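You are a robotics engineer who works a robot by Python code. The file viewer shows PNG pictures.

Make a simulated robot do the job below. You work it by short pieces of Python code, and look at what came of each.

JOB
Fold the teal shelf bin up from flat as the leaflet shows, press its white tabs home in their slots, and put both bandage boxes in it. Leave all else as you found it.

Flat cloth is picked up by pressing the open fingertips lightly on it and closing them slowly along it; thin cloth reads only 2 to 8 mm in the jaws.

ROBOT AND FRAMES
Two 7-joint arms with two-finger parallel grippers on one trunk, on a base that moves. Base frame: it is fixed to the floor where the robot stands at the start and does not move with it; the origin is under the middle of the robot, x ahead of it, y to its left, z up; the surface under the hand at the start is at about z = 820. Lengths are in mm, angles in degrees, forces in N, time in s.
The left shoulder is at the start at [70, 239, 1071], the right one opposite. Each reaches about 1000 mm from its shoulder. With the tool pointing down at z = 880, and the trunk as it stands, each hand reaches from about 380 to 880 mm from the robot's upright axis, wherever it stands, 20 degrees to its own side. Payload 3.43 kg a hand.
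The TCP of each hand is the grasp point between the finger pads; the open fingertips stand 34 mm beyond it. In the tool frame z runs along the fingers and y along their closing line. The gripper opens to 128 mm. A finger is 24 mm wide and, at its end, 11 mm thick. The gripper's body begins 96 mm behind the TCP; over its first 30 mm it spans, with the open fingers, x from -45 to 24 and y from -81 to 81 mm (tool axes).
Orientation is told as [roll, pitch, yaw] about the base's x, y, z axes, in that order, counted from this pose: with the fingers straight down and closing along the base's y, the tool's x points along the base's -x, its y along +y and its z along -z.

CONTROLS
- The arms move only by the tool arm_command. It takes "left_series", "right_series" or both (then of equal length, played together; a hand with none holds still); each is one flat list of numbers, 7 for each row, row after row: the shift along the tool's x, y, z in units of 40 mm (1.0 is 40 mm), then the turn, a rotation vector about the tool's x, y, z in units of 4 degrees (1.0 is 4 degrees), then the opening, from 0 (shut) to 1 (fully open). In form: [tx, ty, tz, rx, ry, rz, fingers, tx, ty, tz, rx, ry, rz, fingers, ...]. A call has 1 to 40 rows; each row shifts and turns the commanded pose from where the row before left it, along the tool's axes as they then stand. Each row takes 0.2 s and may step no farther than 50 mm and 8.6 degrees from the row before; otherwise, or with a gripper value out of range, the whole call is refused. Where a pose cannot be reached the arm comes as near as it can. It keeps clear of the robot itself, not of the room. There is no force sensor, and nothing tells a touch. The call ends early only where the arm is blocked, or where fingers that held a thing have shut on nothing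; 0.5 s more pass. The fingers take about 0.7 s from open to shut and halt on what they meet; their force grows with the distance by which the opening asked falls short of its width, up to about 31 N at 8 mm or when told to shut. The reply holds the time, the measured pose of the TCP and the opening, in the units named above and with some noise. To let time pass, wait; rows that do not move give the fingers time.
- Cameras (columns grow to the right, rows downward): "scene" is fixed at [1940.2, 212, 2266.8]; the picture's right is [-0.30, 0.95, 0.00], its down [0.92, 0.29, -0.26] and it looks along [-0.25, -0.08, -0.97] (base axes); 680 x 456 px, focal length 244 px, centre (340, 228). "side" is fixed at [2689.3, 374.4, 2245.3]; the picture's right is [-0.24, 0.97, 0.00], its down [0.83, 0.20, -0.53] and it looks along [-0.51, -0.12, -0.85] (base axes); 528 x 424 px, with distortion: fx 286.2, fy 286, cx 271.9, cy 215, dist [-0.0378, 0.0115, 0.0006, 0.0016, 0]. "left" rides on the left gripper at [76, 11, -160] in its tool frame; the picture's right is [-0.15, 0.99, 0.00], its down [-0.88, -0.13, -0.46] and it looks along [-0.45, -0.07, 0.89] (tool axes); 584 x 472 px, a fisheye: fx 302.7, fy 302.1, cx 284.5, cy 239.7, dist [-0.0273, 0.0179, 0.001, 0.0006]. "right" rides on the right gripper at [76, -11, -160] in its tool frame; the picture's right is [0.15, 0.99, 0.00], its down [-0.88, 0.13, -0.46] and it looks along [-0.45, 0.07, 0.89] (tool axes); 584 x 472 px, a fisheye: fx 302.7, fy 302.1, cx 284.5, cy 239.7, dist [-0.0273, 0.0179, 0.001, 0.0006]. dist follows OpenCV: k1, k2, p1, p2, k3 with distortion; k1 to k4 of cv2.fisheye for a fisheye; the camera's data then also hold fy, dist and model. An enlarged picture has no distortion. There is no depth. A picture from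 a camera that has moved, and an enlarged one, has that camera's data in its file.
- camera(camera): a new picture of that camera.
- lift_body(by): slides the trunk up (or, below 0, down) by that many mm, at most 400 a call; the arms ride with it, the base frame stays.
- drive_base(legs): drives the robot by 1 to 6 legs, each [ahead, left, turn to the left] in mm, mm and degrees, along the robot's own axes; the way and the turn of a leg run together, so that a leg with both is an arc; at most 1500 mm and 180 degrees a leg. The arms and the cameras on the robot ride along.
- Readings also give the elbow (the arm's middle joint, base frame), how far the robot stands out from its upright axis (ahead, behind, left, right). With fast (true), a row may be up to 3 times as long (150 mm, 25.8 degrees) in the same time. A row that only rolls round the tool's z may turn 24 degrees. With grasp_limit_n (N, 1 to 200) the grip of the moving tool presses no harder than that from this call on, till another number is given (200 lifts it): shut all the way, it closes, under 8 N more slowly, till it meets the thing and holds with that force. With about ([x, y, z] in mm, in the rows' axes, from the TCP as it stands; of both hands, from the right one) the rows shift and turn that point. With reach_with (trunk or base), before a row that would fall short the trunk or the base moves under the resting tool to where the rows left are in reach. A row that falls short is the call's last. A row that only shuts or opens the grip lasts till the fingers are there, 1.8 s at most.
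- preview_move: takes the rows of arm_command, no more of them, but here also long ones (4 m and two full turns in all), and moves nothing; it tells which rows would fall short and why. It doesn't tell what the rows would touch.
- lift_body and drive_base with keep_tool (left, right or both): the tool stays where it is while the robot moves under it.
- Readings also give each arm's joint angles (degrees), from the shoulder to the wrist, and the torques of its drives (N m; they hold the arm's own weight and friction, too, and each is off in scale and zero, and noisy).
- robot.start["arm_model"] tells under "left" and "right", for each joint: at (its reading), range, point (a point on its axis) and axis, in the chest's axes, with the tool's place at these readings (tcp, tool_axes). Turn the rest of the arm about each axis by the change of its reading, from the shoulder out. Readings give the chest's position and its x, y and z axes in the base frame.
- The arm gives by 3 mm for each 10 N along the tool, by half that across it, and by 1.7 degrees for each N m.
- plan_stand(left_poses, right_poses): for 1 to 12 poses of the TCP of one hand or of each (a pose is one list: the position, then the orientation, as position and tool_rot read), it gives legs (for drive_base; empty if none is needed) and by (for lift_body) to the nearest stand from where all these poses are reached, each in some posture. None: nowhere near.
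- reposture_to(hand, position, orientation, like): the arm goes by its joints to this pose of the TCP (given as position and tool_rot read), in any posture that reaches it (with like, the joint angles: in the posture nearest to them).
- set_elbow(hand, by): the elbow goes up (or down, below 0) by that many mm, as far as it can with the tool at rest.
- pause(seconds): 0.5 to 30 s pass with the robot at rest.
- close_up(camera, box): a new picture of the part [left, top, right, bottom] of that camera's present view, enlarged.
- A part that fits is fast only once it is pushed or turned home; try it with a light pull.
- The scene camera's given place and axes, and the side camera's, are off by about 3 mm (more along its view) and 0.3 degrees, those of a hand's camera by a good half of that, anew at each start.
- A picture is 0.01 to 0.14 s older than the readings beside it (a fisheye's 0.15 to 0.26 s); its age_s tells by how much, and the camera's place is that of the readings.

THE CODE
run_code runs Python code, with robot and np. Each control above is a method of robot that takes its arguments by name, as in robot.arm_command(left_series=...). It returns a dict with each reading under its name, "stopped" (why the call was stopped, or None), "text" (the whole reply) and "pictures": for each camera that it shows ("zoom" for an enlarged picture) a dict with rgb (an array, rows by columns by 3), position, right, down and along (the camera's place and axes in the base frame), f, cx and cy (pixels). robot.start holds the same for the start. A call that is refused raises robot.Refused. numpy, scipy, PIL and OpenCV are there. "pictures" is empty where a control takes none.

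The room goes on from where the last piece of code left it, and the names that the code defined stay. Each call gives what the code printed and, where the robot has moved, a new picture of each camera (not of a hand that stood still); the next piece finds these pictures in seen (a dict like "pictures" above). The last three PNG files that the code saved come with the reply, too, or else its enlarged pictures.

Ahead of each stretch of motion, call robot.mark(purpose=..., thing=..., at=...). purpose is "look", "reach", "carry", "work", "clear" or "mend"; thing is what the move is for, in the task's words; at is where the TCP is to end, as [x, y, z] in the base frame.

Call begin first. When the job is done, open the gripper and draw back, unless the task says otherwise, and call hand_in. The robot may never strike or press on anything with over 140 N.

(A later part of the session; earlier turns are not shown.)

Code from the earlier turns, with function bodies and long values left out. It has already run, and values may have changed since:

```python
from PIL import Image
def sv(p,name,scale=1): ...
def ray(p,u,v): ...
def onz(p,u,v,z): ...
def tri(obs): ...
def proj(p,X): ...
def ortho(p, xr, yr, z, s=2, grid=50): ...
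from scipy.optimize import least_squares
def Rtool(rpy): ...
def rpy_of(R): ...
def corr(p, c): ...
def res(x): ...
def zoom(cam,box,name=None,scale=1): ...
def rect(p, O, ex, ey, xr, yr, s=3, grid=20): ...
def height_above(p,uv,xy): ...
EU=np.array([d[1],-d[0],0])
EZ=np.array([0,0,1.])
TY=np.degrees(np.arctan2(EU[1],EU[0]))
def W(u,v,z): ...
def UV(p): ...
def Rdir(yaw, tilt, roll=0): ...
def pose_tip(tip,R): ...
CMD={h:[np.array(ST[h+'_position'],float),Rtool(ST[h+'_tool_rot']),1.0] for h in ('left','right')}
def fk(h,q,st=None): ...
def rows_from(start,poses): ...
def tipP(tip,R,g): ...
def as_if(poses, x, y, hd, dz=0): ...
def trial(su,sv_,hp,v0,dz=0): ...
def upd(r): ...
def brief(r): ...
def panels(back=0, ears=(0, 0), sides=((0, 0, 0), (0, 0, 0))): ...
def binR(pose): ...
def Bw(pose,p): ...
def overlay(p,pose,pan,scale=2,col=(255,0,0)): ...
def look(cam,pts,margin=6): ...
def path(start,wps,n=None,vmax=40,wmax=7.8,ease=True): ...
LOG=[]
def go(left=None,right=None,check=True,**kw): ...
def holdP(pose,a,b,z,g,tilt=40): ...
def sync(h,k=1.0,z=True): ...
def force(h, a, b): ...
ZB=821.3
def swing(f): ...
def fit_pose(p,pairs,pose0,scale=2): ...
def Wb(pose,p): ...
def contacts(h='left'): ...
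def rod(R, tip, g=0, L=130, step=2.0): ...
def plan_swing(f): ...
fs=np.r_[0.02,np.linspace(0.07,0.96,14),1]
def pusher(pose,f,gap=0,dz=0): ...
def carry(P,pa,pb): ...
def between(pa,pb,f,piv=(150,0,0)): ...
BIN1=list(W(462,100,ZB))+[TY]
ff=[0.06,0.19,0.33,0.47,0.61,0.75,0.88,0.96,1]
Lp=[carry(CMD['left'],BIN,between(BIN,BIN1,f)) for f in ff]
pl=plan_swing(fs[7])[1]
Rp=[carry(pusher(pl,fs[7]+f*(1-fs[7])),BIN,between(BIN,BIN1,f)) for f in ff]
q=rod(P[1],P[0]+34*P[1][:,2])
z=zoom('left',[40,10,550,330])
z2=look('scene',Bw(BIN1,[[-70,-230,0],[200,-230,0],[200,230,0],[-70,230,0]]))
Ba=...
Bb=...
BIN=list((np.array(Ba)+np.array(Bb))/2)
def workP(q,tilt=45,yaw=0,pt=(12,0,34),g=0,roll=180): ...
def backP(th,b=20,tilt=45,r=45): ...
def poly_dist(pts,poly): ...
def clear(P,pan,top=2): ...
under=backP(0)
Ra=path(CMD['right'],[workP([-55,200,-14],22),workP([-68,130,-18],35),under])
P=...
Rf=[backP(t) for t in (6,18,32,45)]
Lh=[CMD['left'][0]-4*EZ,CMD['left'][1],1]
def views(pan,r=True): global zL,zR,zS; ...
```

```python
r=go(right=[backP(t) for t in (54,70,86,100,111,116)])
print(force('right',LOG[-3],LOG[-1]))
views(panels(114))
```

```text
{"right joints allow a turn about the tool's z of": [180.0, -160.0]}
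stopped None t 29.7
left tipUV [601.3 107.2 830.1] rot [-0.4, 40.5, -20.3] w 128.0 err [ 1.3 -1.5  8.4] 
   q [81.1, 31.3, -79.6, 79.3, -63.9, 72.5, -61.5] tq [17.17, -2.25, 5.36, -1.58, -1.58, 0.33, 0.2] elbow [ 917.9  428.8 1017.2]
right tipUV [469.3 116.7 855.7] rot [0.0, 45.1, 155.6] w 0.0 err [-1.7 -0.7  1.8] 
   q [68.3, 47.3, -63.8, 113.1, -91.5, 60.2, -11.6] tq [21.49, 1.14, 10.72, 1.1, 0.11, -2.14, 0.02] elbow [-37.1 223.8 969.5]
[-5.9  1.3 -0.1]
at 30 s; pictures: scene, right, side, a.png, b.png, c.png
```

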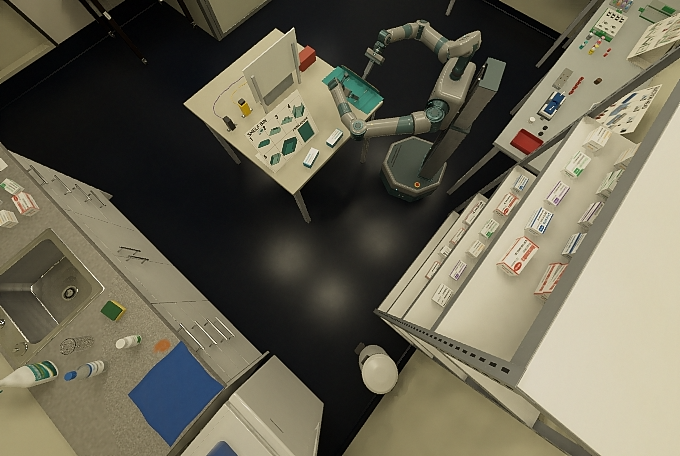

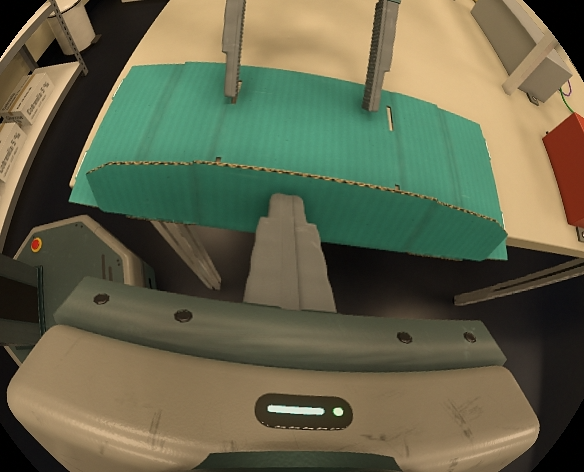

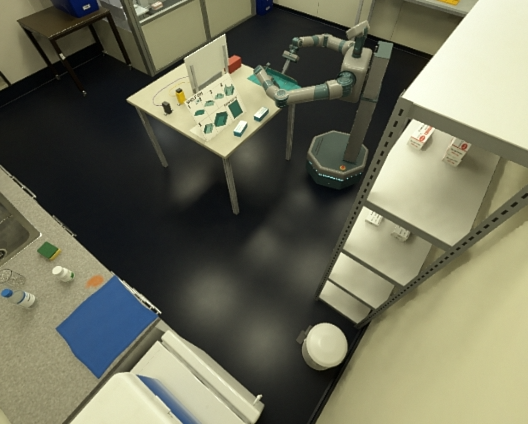

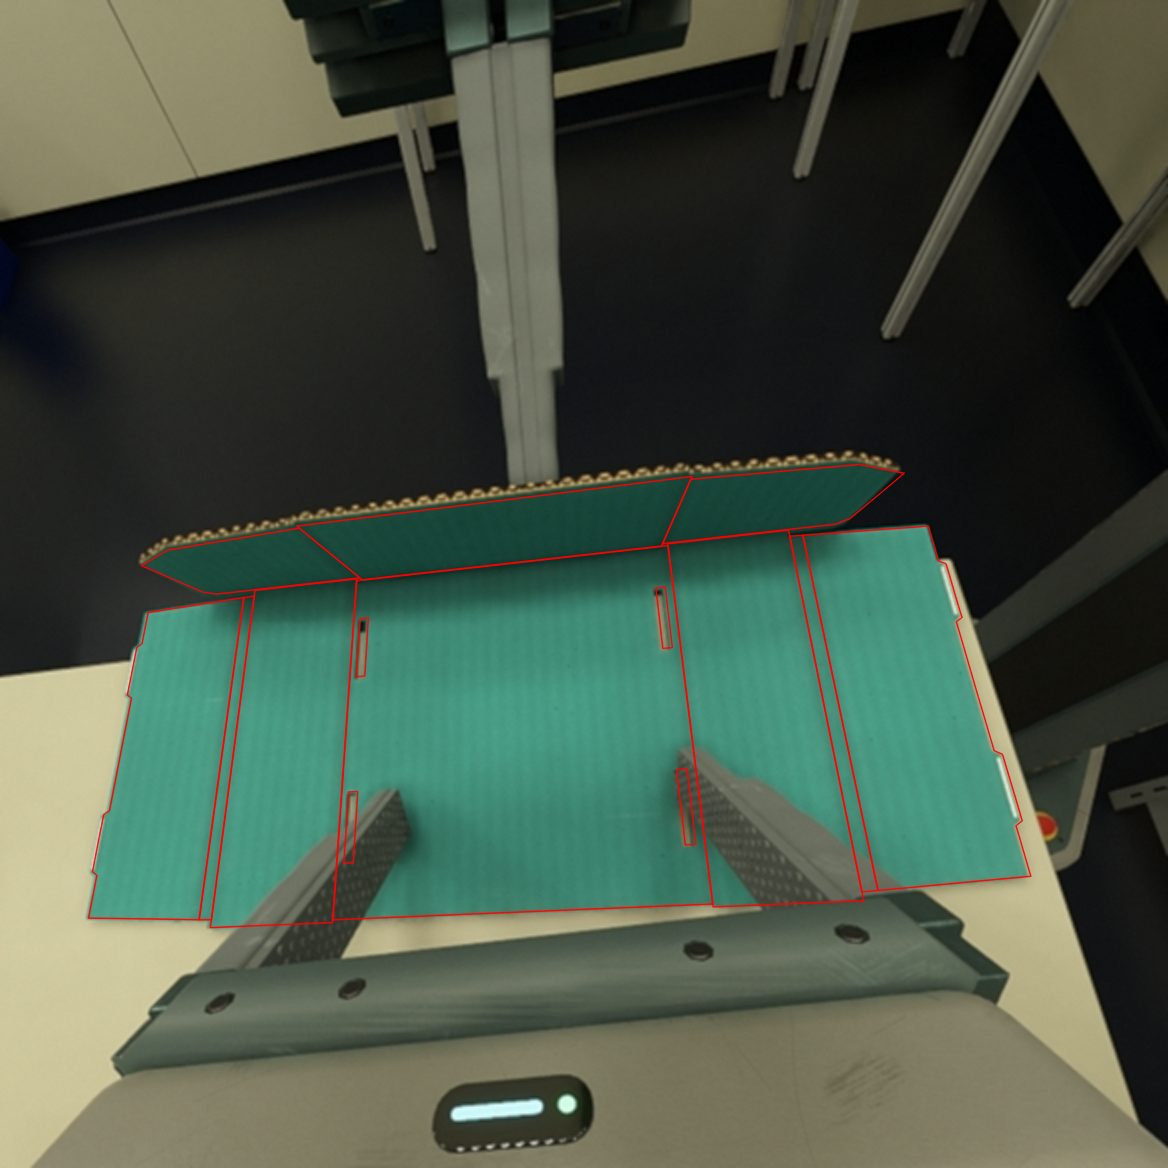

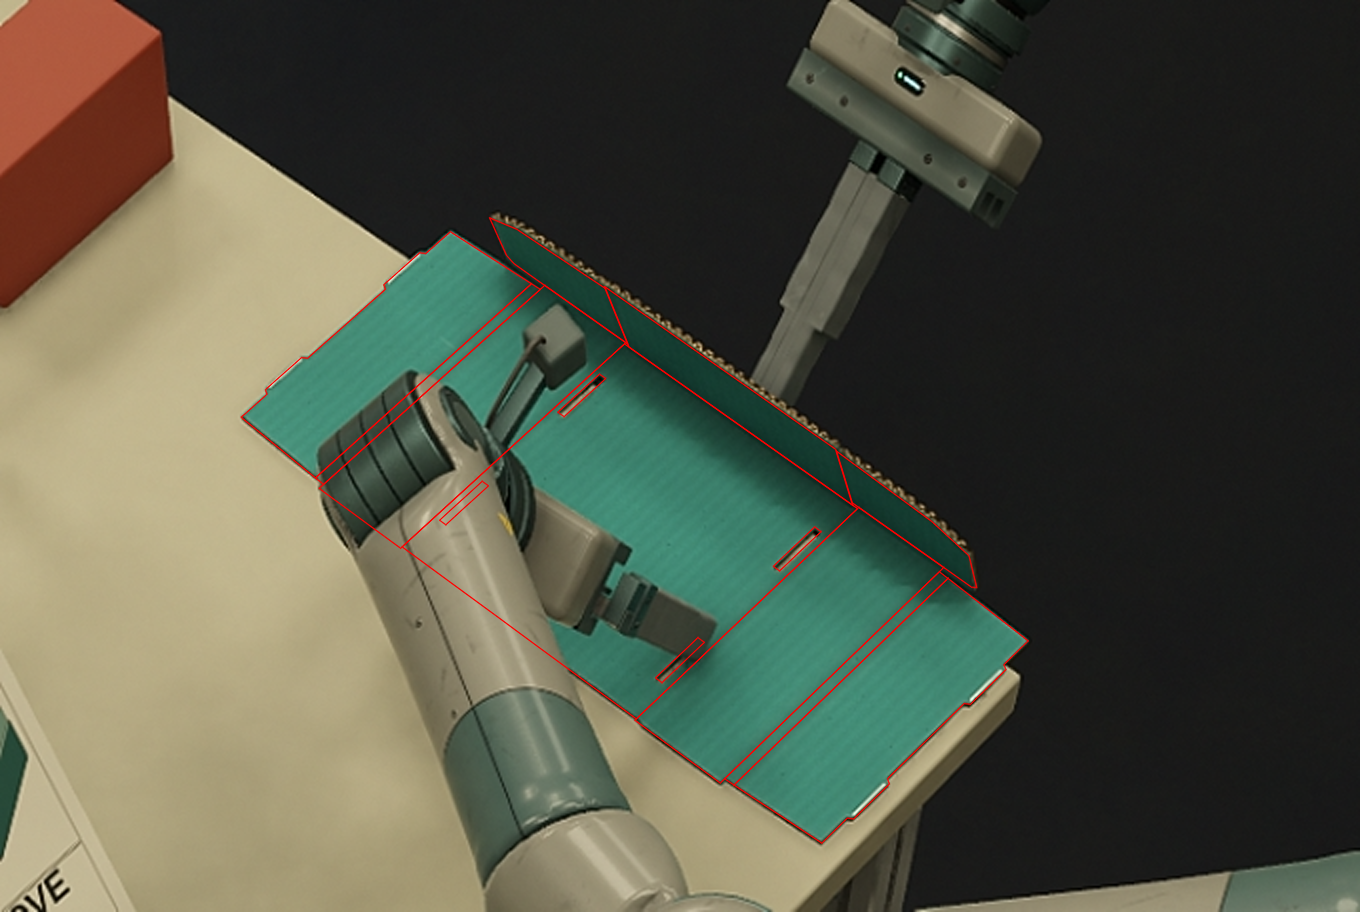

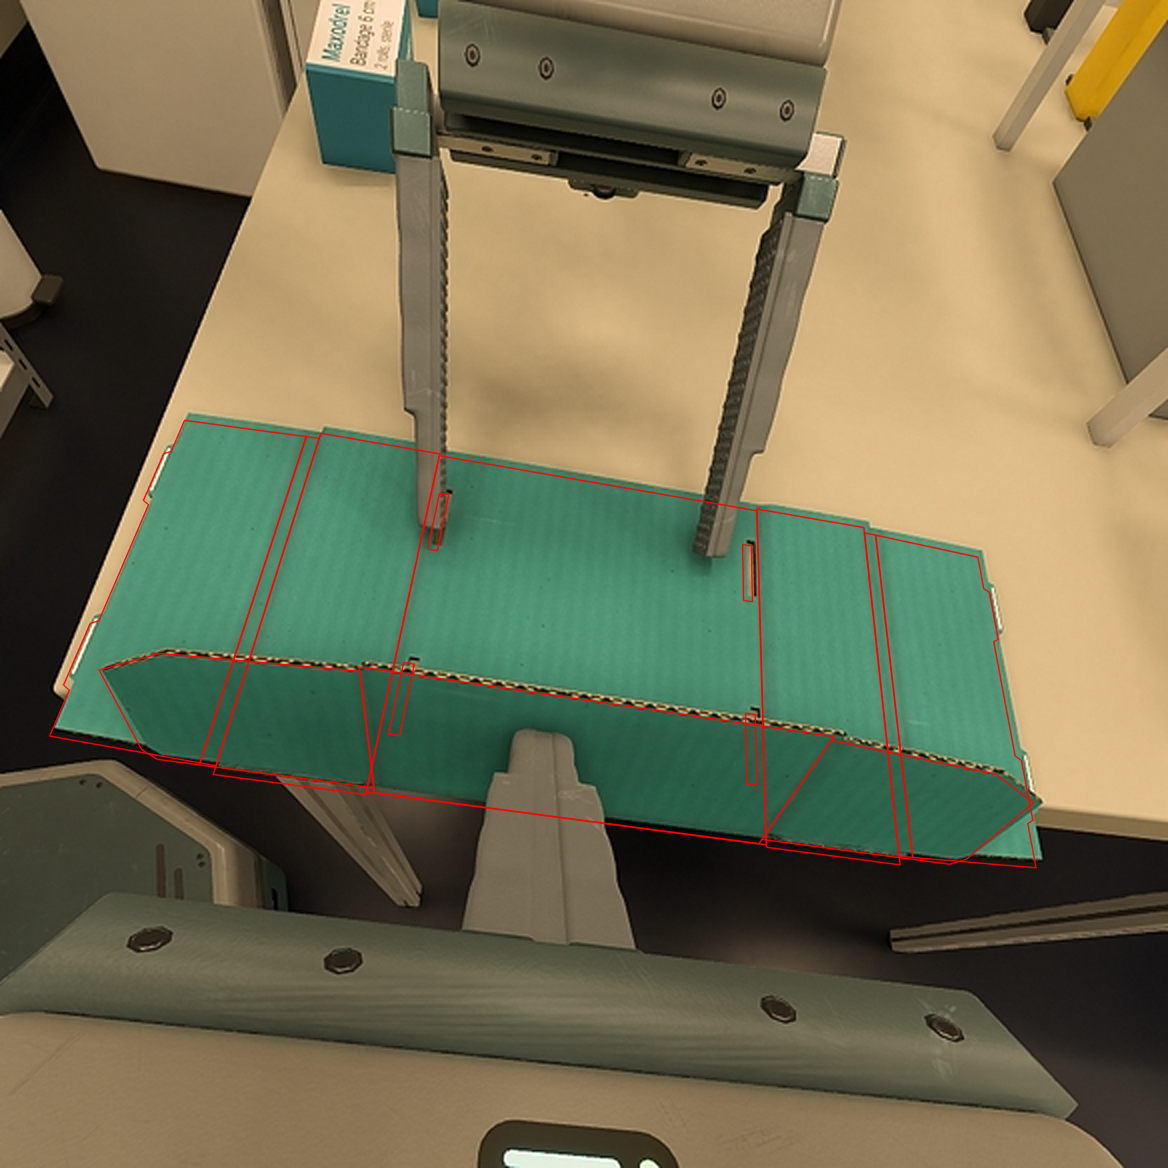

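```python
def fit_angle(p,fn,pairs,x0,scale=2):
    def f(x):
        pan=fn(*x)
        return np.concatenate([proj(p,Bw(BIN,pan[k][i]))[0]-np.array(uv)/scale for k,i,uv in pairs])
    s=least_squares(f,x0);return s.x,np.sqrt(np.mean(s.fun**2)).round(2)
print(fit_angle(zL,lambda t:panels(t),[('back',2,(692,469)),('back',3,(298,519))],[110]))
robot.mark(purpose='clear',thing='back wall of the teal shelf bin',at=[float(x) for x in backP(62)[0]])
r=go(right=[backP(t) for t in (106,88,72,62)])
print(force('right',LOG[-4],LOG[-1]))
views(panels(80))
```

```text
(array([111.5]), np.float64(0.56))
{"right joints allow a turn about the tool's z of": [190.0, -150.0]}
stopped None t 30.9
left tipUV [601.4 107.3 830.1] rot [-0.4, 40.5, -20.3] w 128.0 err [ 1.4 -1.5  8.4] 
   q [81.1, 31.3, -79.6, 79.3, -63.9, 72.5, -61.6] tq [16.71, -1.1, 5.73, -1.07, -1.63, 0.3, 0.23] elbow [ 917.9  428.8 1017.2]
right tipUV [430.4 120.4 853.7] rot [-0.1, 45.2, 155.6] w 0.0 err [0.2 1.9 1.9] 
   q [66.4, 52.5, -62.2, 114.9, -88.4, 59.6, -15.4] tq [20.42, 3.68, 11.05, 1.04, 0.17, -1.36, 0.06] elbow [-69.8 245.4 973.2]
[-0.9  0.5 -1.1]
at 31 s; pictures: scene, right, side, a.png, b.png, c.png
```

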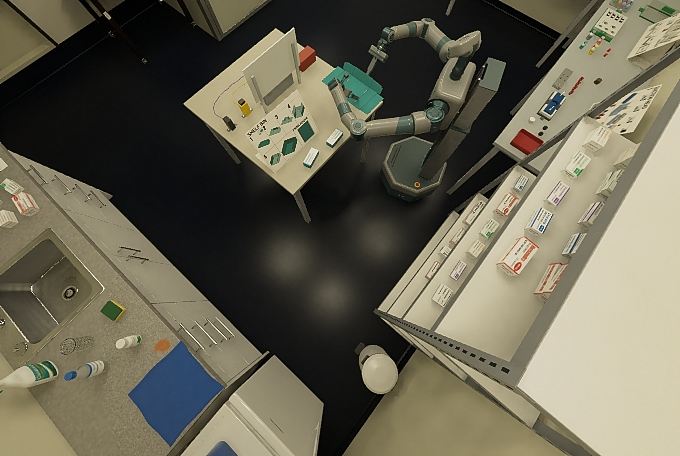

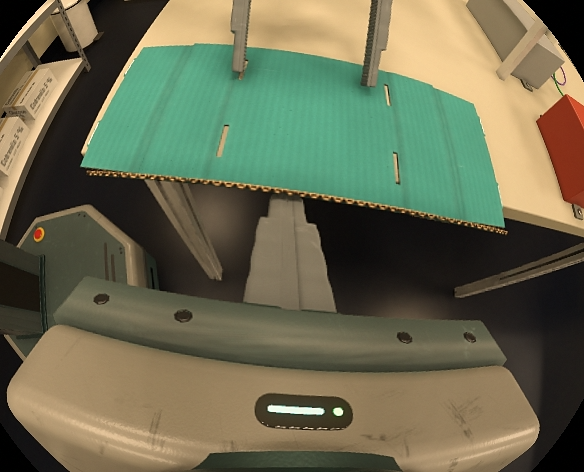

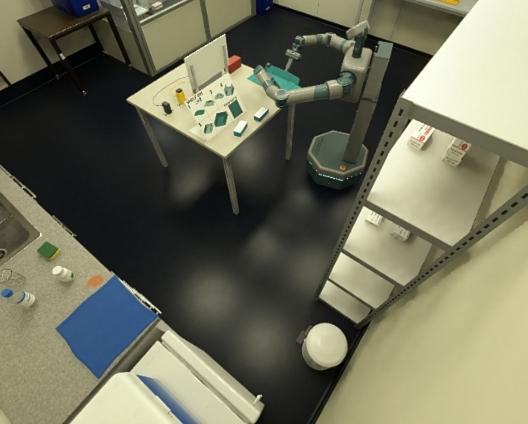

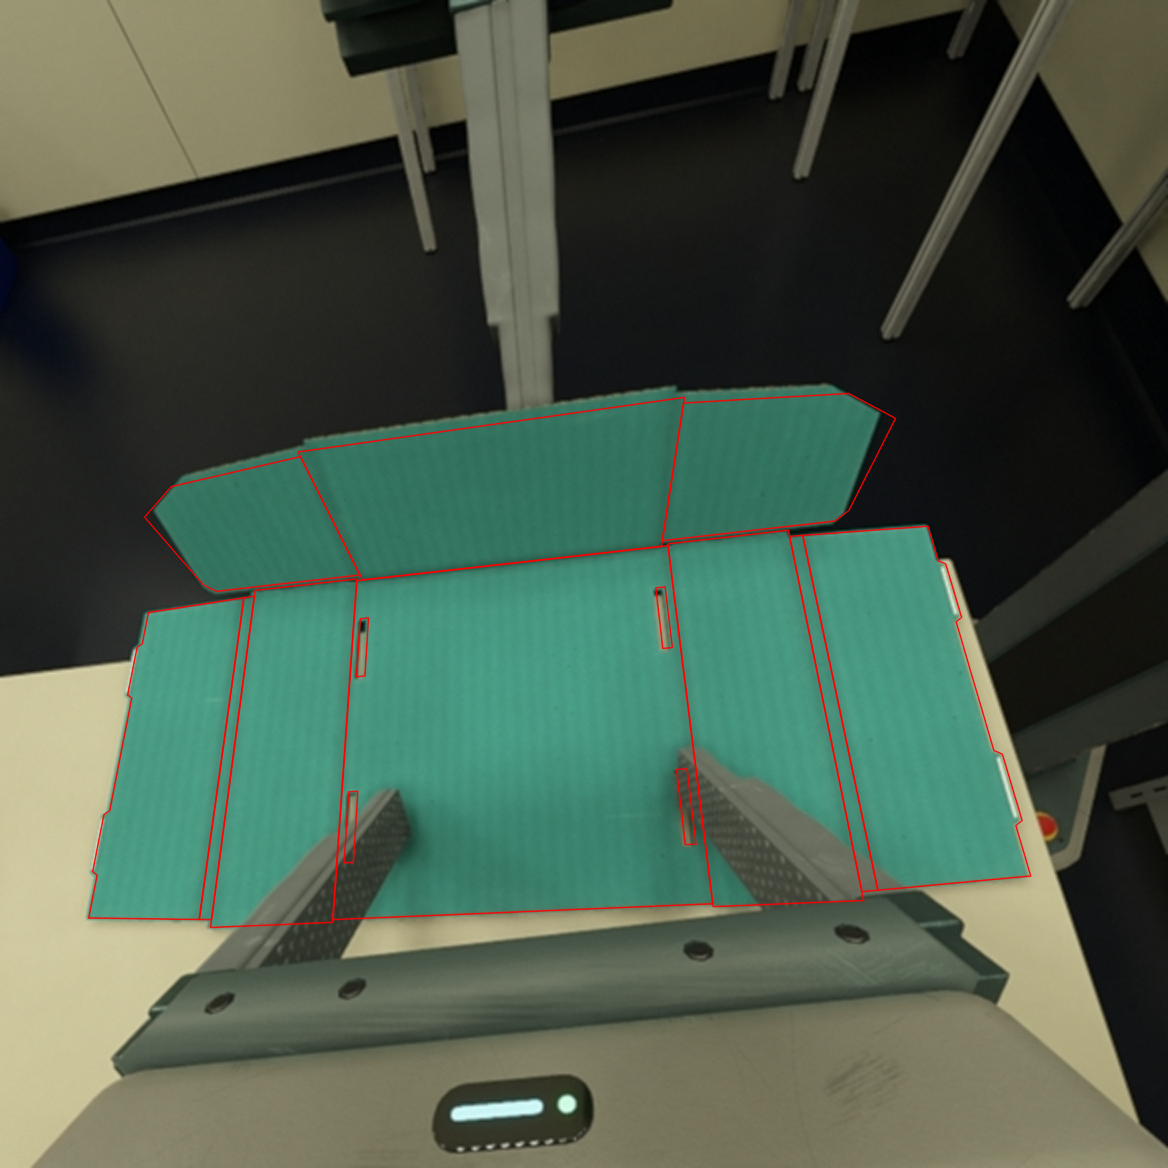

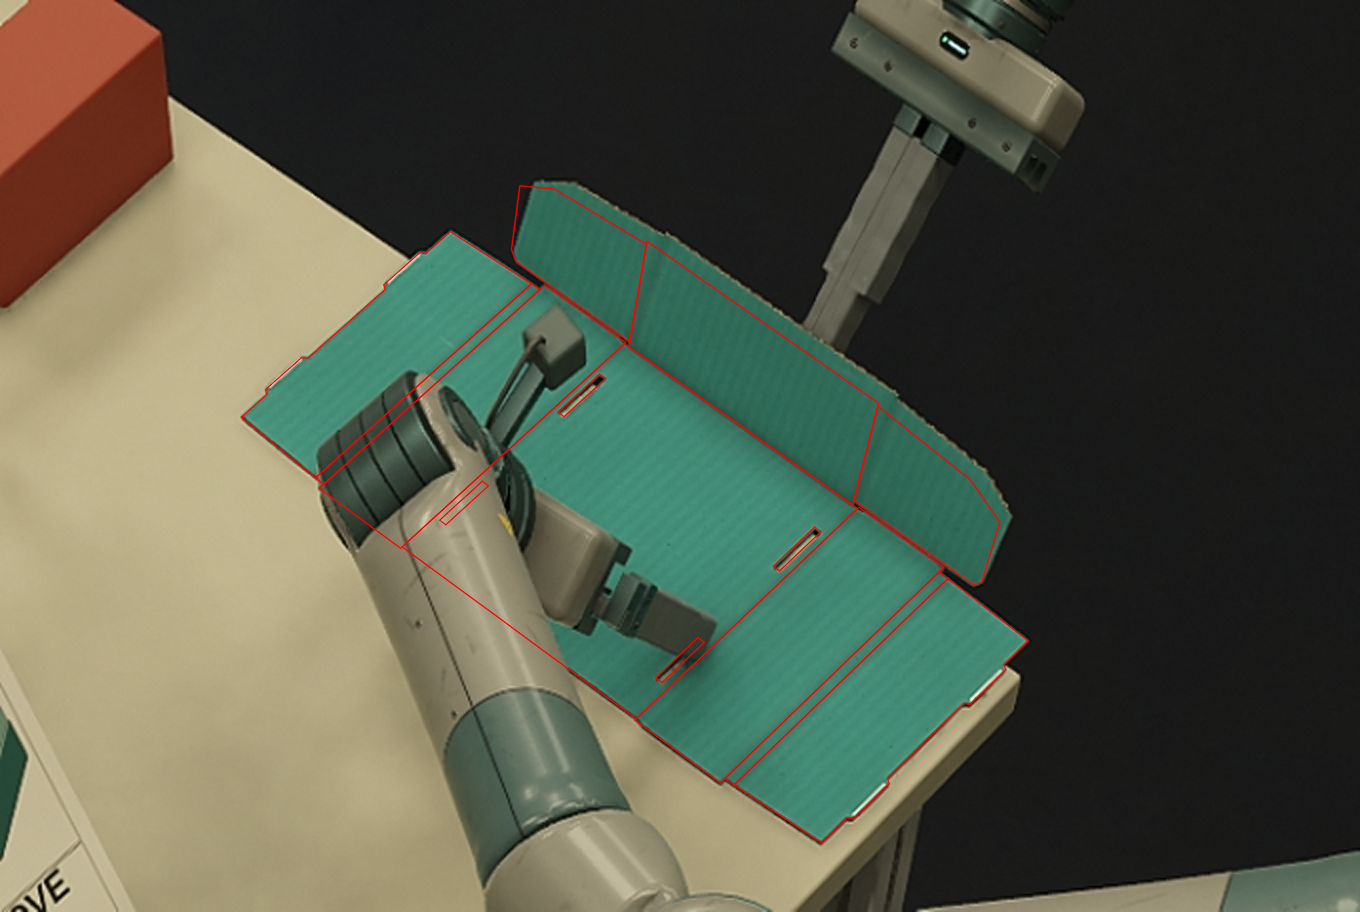

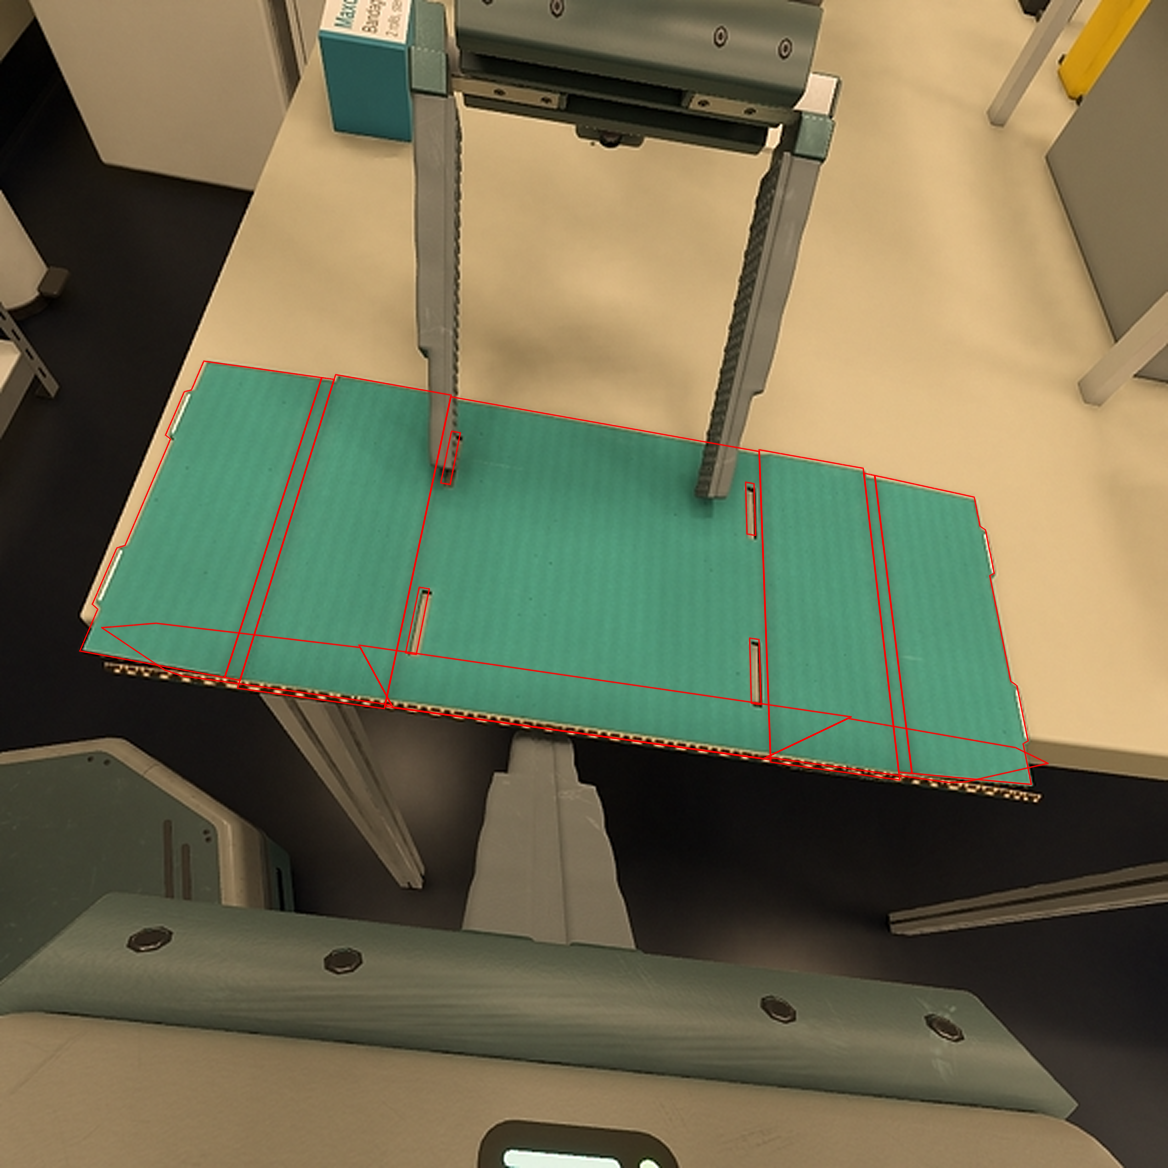

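```python
def backP(th,b=20,tilt=45,r=45):
    t=np.radians(th);up=np.array([-np.cos(t),0,np.sin(t)]);out=-np.array([np.sin(t),0,np.cos(t)]);o=np.array([1.2,b,0])
    zt=np.array([np.sin(np.radians(tilt)),0,-np.cos(np.radians(tilt))]);xt=np.array([-zt[2],0,zt[0]])
    if th>=90-tilt:
        q=o+r*up+1.4*out
        q=q+max(0,24*(xt@out))*out
    else: q=o+62.5*up+1.4*out+(62.5-r)*zt
    return workP(q,tilt)
sync('right',0.6)
Rf=[backP(t,r=rr) for t,rr in ((66,52),(85,55),(108,55),(130,55),(148,55),(158,55),(161,55))]
print([clear(P,panels(t)) for P,t in zip(Rf,(66,85,108,130,148,158,161))])
robot.mark(purpose='work',thing='back wall of the teal shelf bin (overfold to set the crease)',at=[float(x) for x in Rf[-1][0]])
r=go(right=Rf)
print(force('right',LOG[-5],LOG[-1]))
views(panels(158))
```

```text
[[(0.0, 'back'), (47.7, 'base')], [(-0.0, 'back'), (42.8, 'base')], [(-0.0, 'back'), (34.4, 'base')], [(-0.0, 'back'), (24.7, 'base')], [(0.0, 'back'), (16.5, 'base')], [(0.0, 'back'), (12.2, 'base')], [(0.0, 'back'), (10.8, 'base')]]
{"right joints allow a turn about the tool's z of": [180.0, -160.0]}
stopped None t 32.8
left tipUV [601.9 106.9 830.1] rot [-0.5, 40.0, -20.1] w 128.0 err [ 2.  -1.8  8.3] 
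   q [81.1, 31.2, -79.7, 79.0, -64.0, 72.7, -61.7] tq [16.63, -4.34, 5.57, 0.21, -0.63, 0.41, 0.25] elbow [ 914.4  428.2 1017.8]
right tipUV [493.6 115.2 848.3] rot [0.0, 44.8, 155.6] w 0.0 err [-7.1 -1.5  6.3] 
   q [68.1, 43.6, -64.3, 110.9, -94.0, 60.5, -10.3] tq [16.2, -2.37, 4.31, 0.14, -0.43, -2.01, -0.02] elbow [ -8.8 215.7 962.3]
[-17.9   3.7  13.6]
at 34 s; pictures: scene, right, side, a.png, b.png, c.png
```

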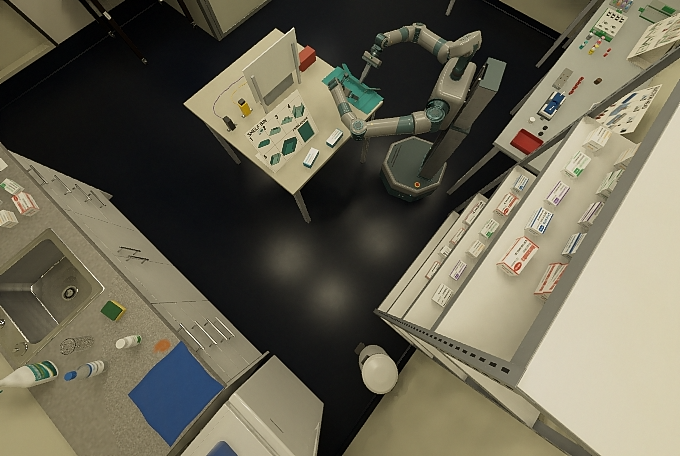

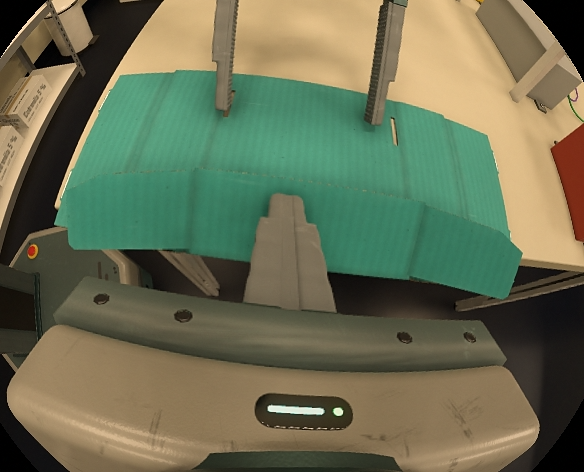

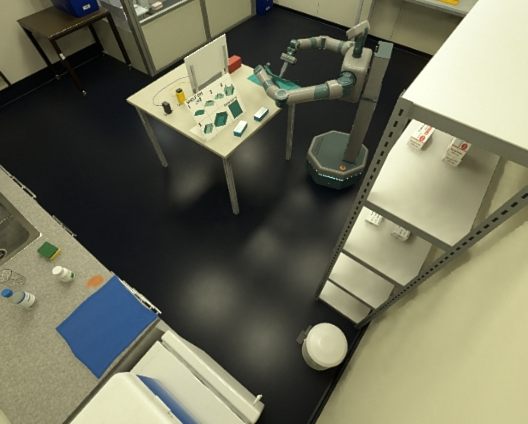

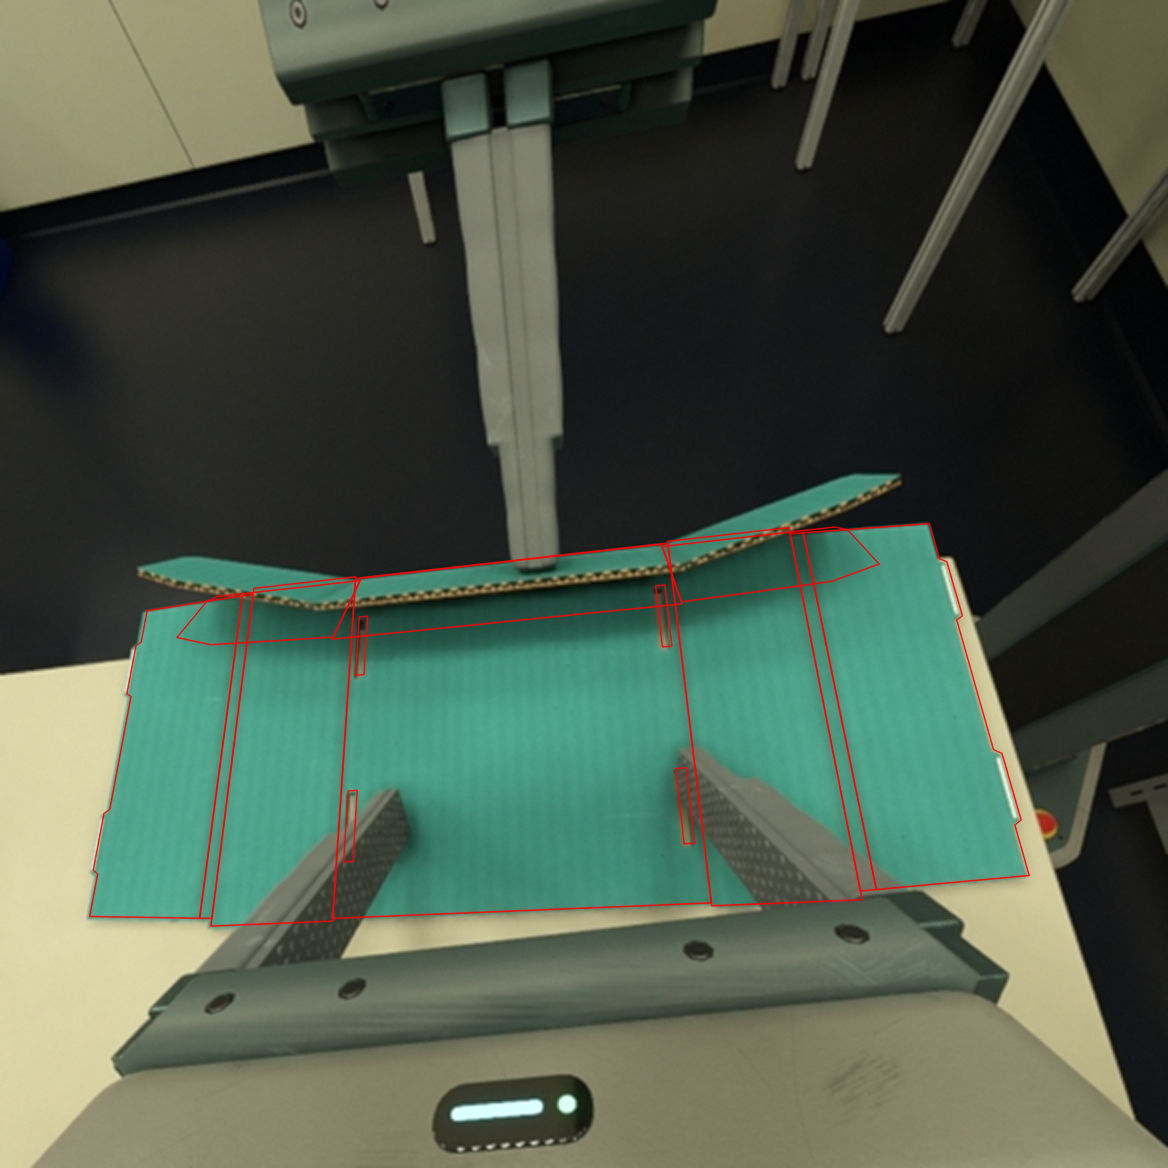

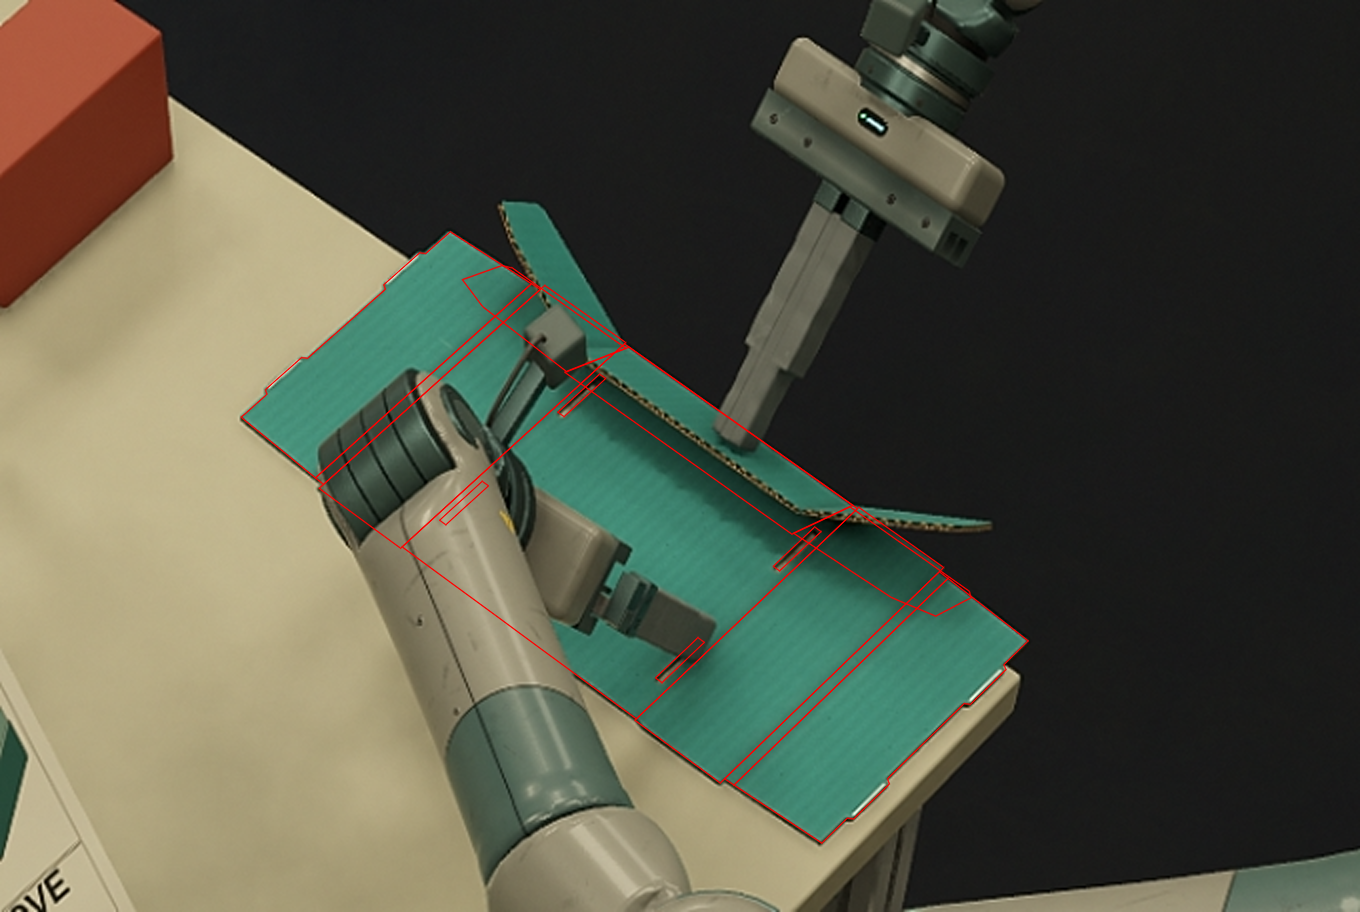

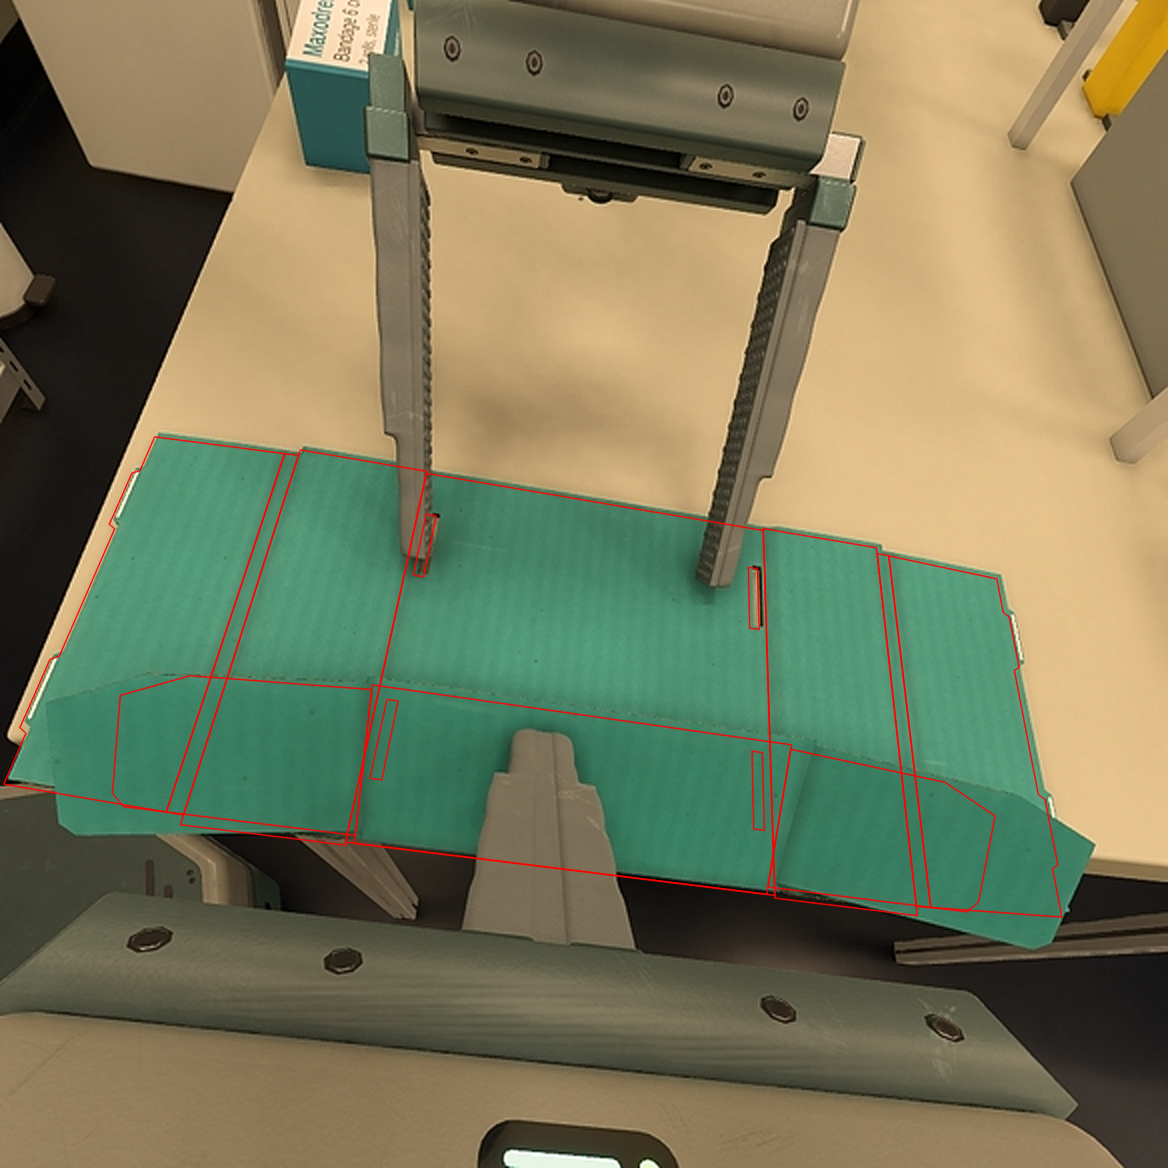

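```python
print(fit_angle(zL,lambda t,e0,e1:panels(t,(e0,e1)),[('back',2,(684,568)),('back',3,(318,607)),('ear1',3,(900,480)),('ear0',3,(139,571))],[140,-20,-20]))
robot.mark(purpose='clear',thing='back wall of the teal shelf bin',at=[float(x) for x in backP(50,r=50)[0]])
r=go(right=[backP(t,r=rr) for t,rr in ((145,55),(122,55),(98,55),(76,53),(58,50),(50,50))])
print(force('right',LOG[-6],LOG[-1]))
views(panels(70))
```

```text
(array([144.2, -12.8, -12.3]), np.float64(1.08))
{"right joints allow a turn about the tool's z of": [190.0, -150.0]}
stopped None t 35.8
left tipUV [601.7 108.1 830.3] rot [-0.4, 40.4, -20.2] w 128.0 err [ 1.7 -0.7  8.6] 
   q [81.2, 31.3, -79.6, 79.4, -63.9, 72.5, -61.4] tq [16.65, -2.6, 5.77, -0.16, -1.35, 0.26, 0.18] elbow [ 918.4  426.9 1016.3]
right tipUV [419.5 118.7 848.9] rot [-0.1, 45.3, 155.6] w 0.0 err [ 0.2 -0.  -1.3] 
   q [65.9, 54.0, -62.1, 115.0, -87.3, 59.2, -17.0] tq [19.88, 4.12, 10.5, 0.95, 0.17, -1.33, 0.04] elbow [-80.4 249.1 970.2]
[-1.3  0.5 -0.2]
at 36 s; pictures: scene, right, side, a.png, b.png, c.png
```

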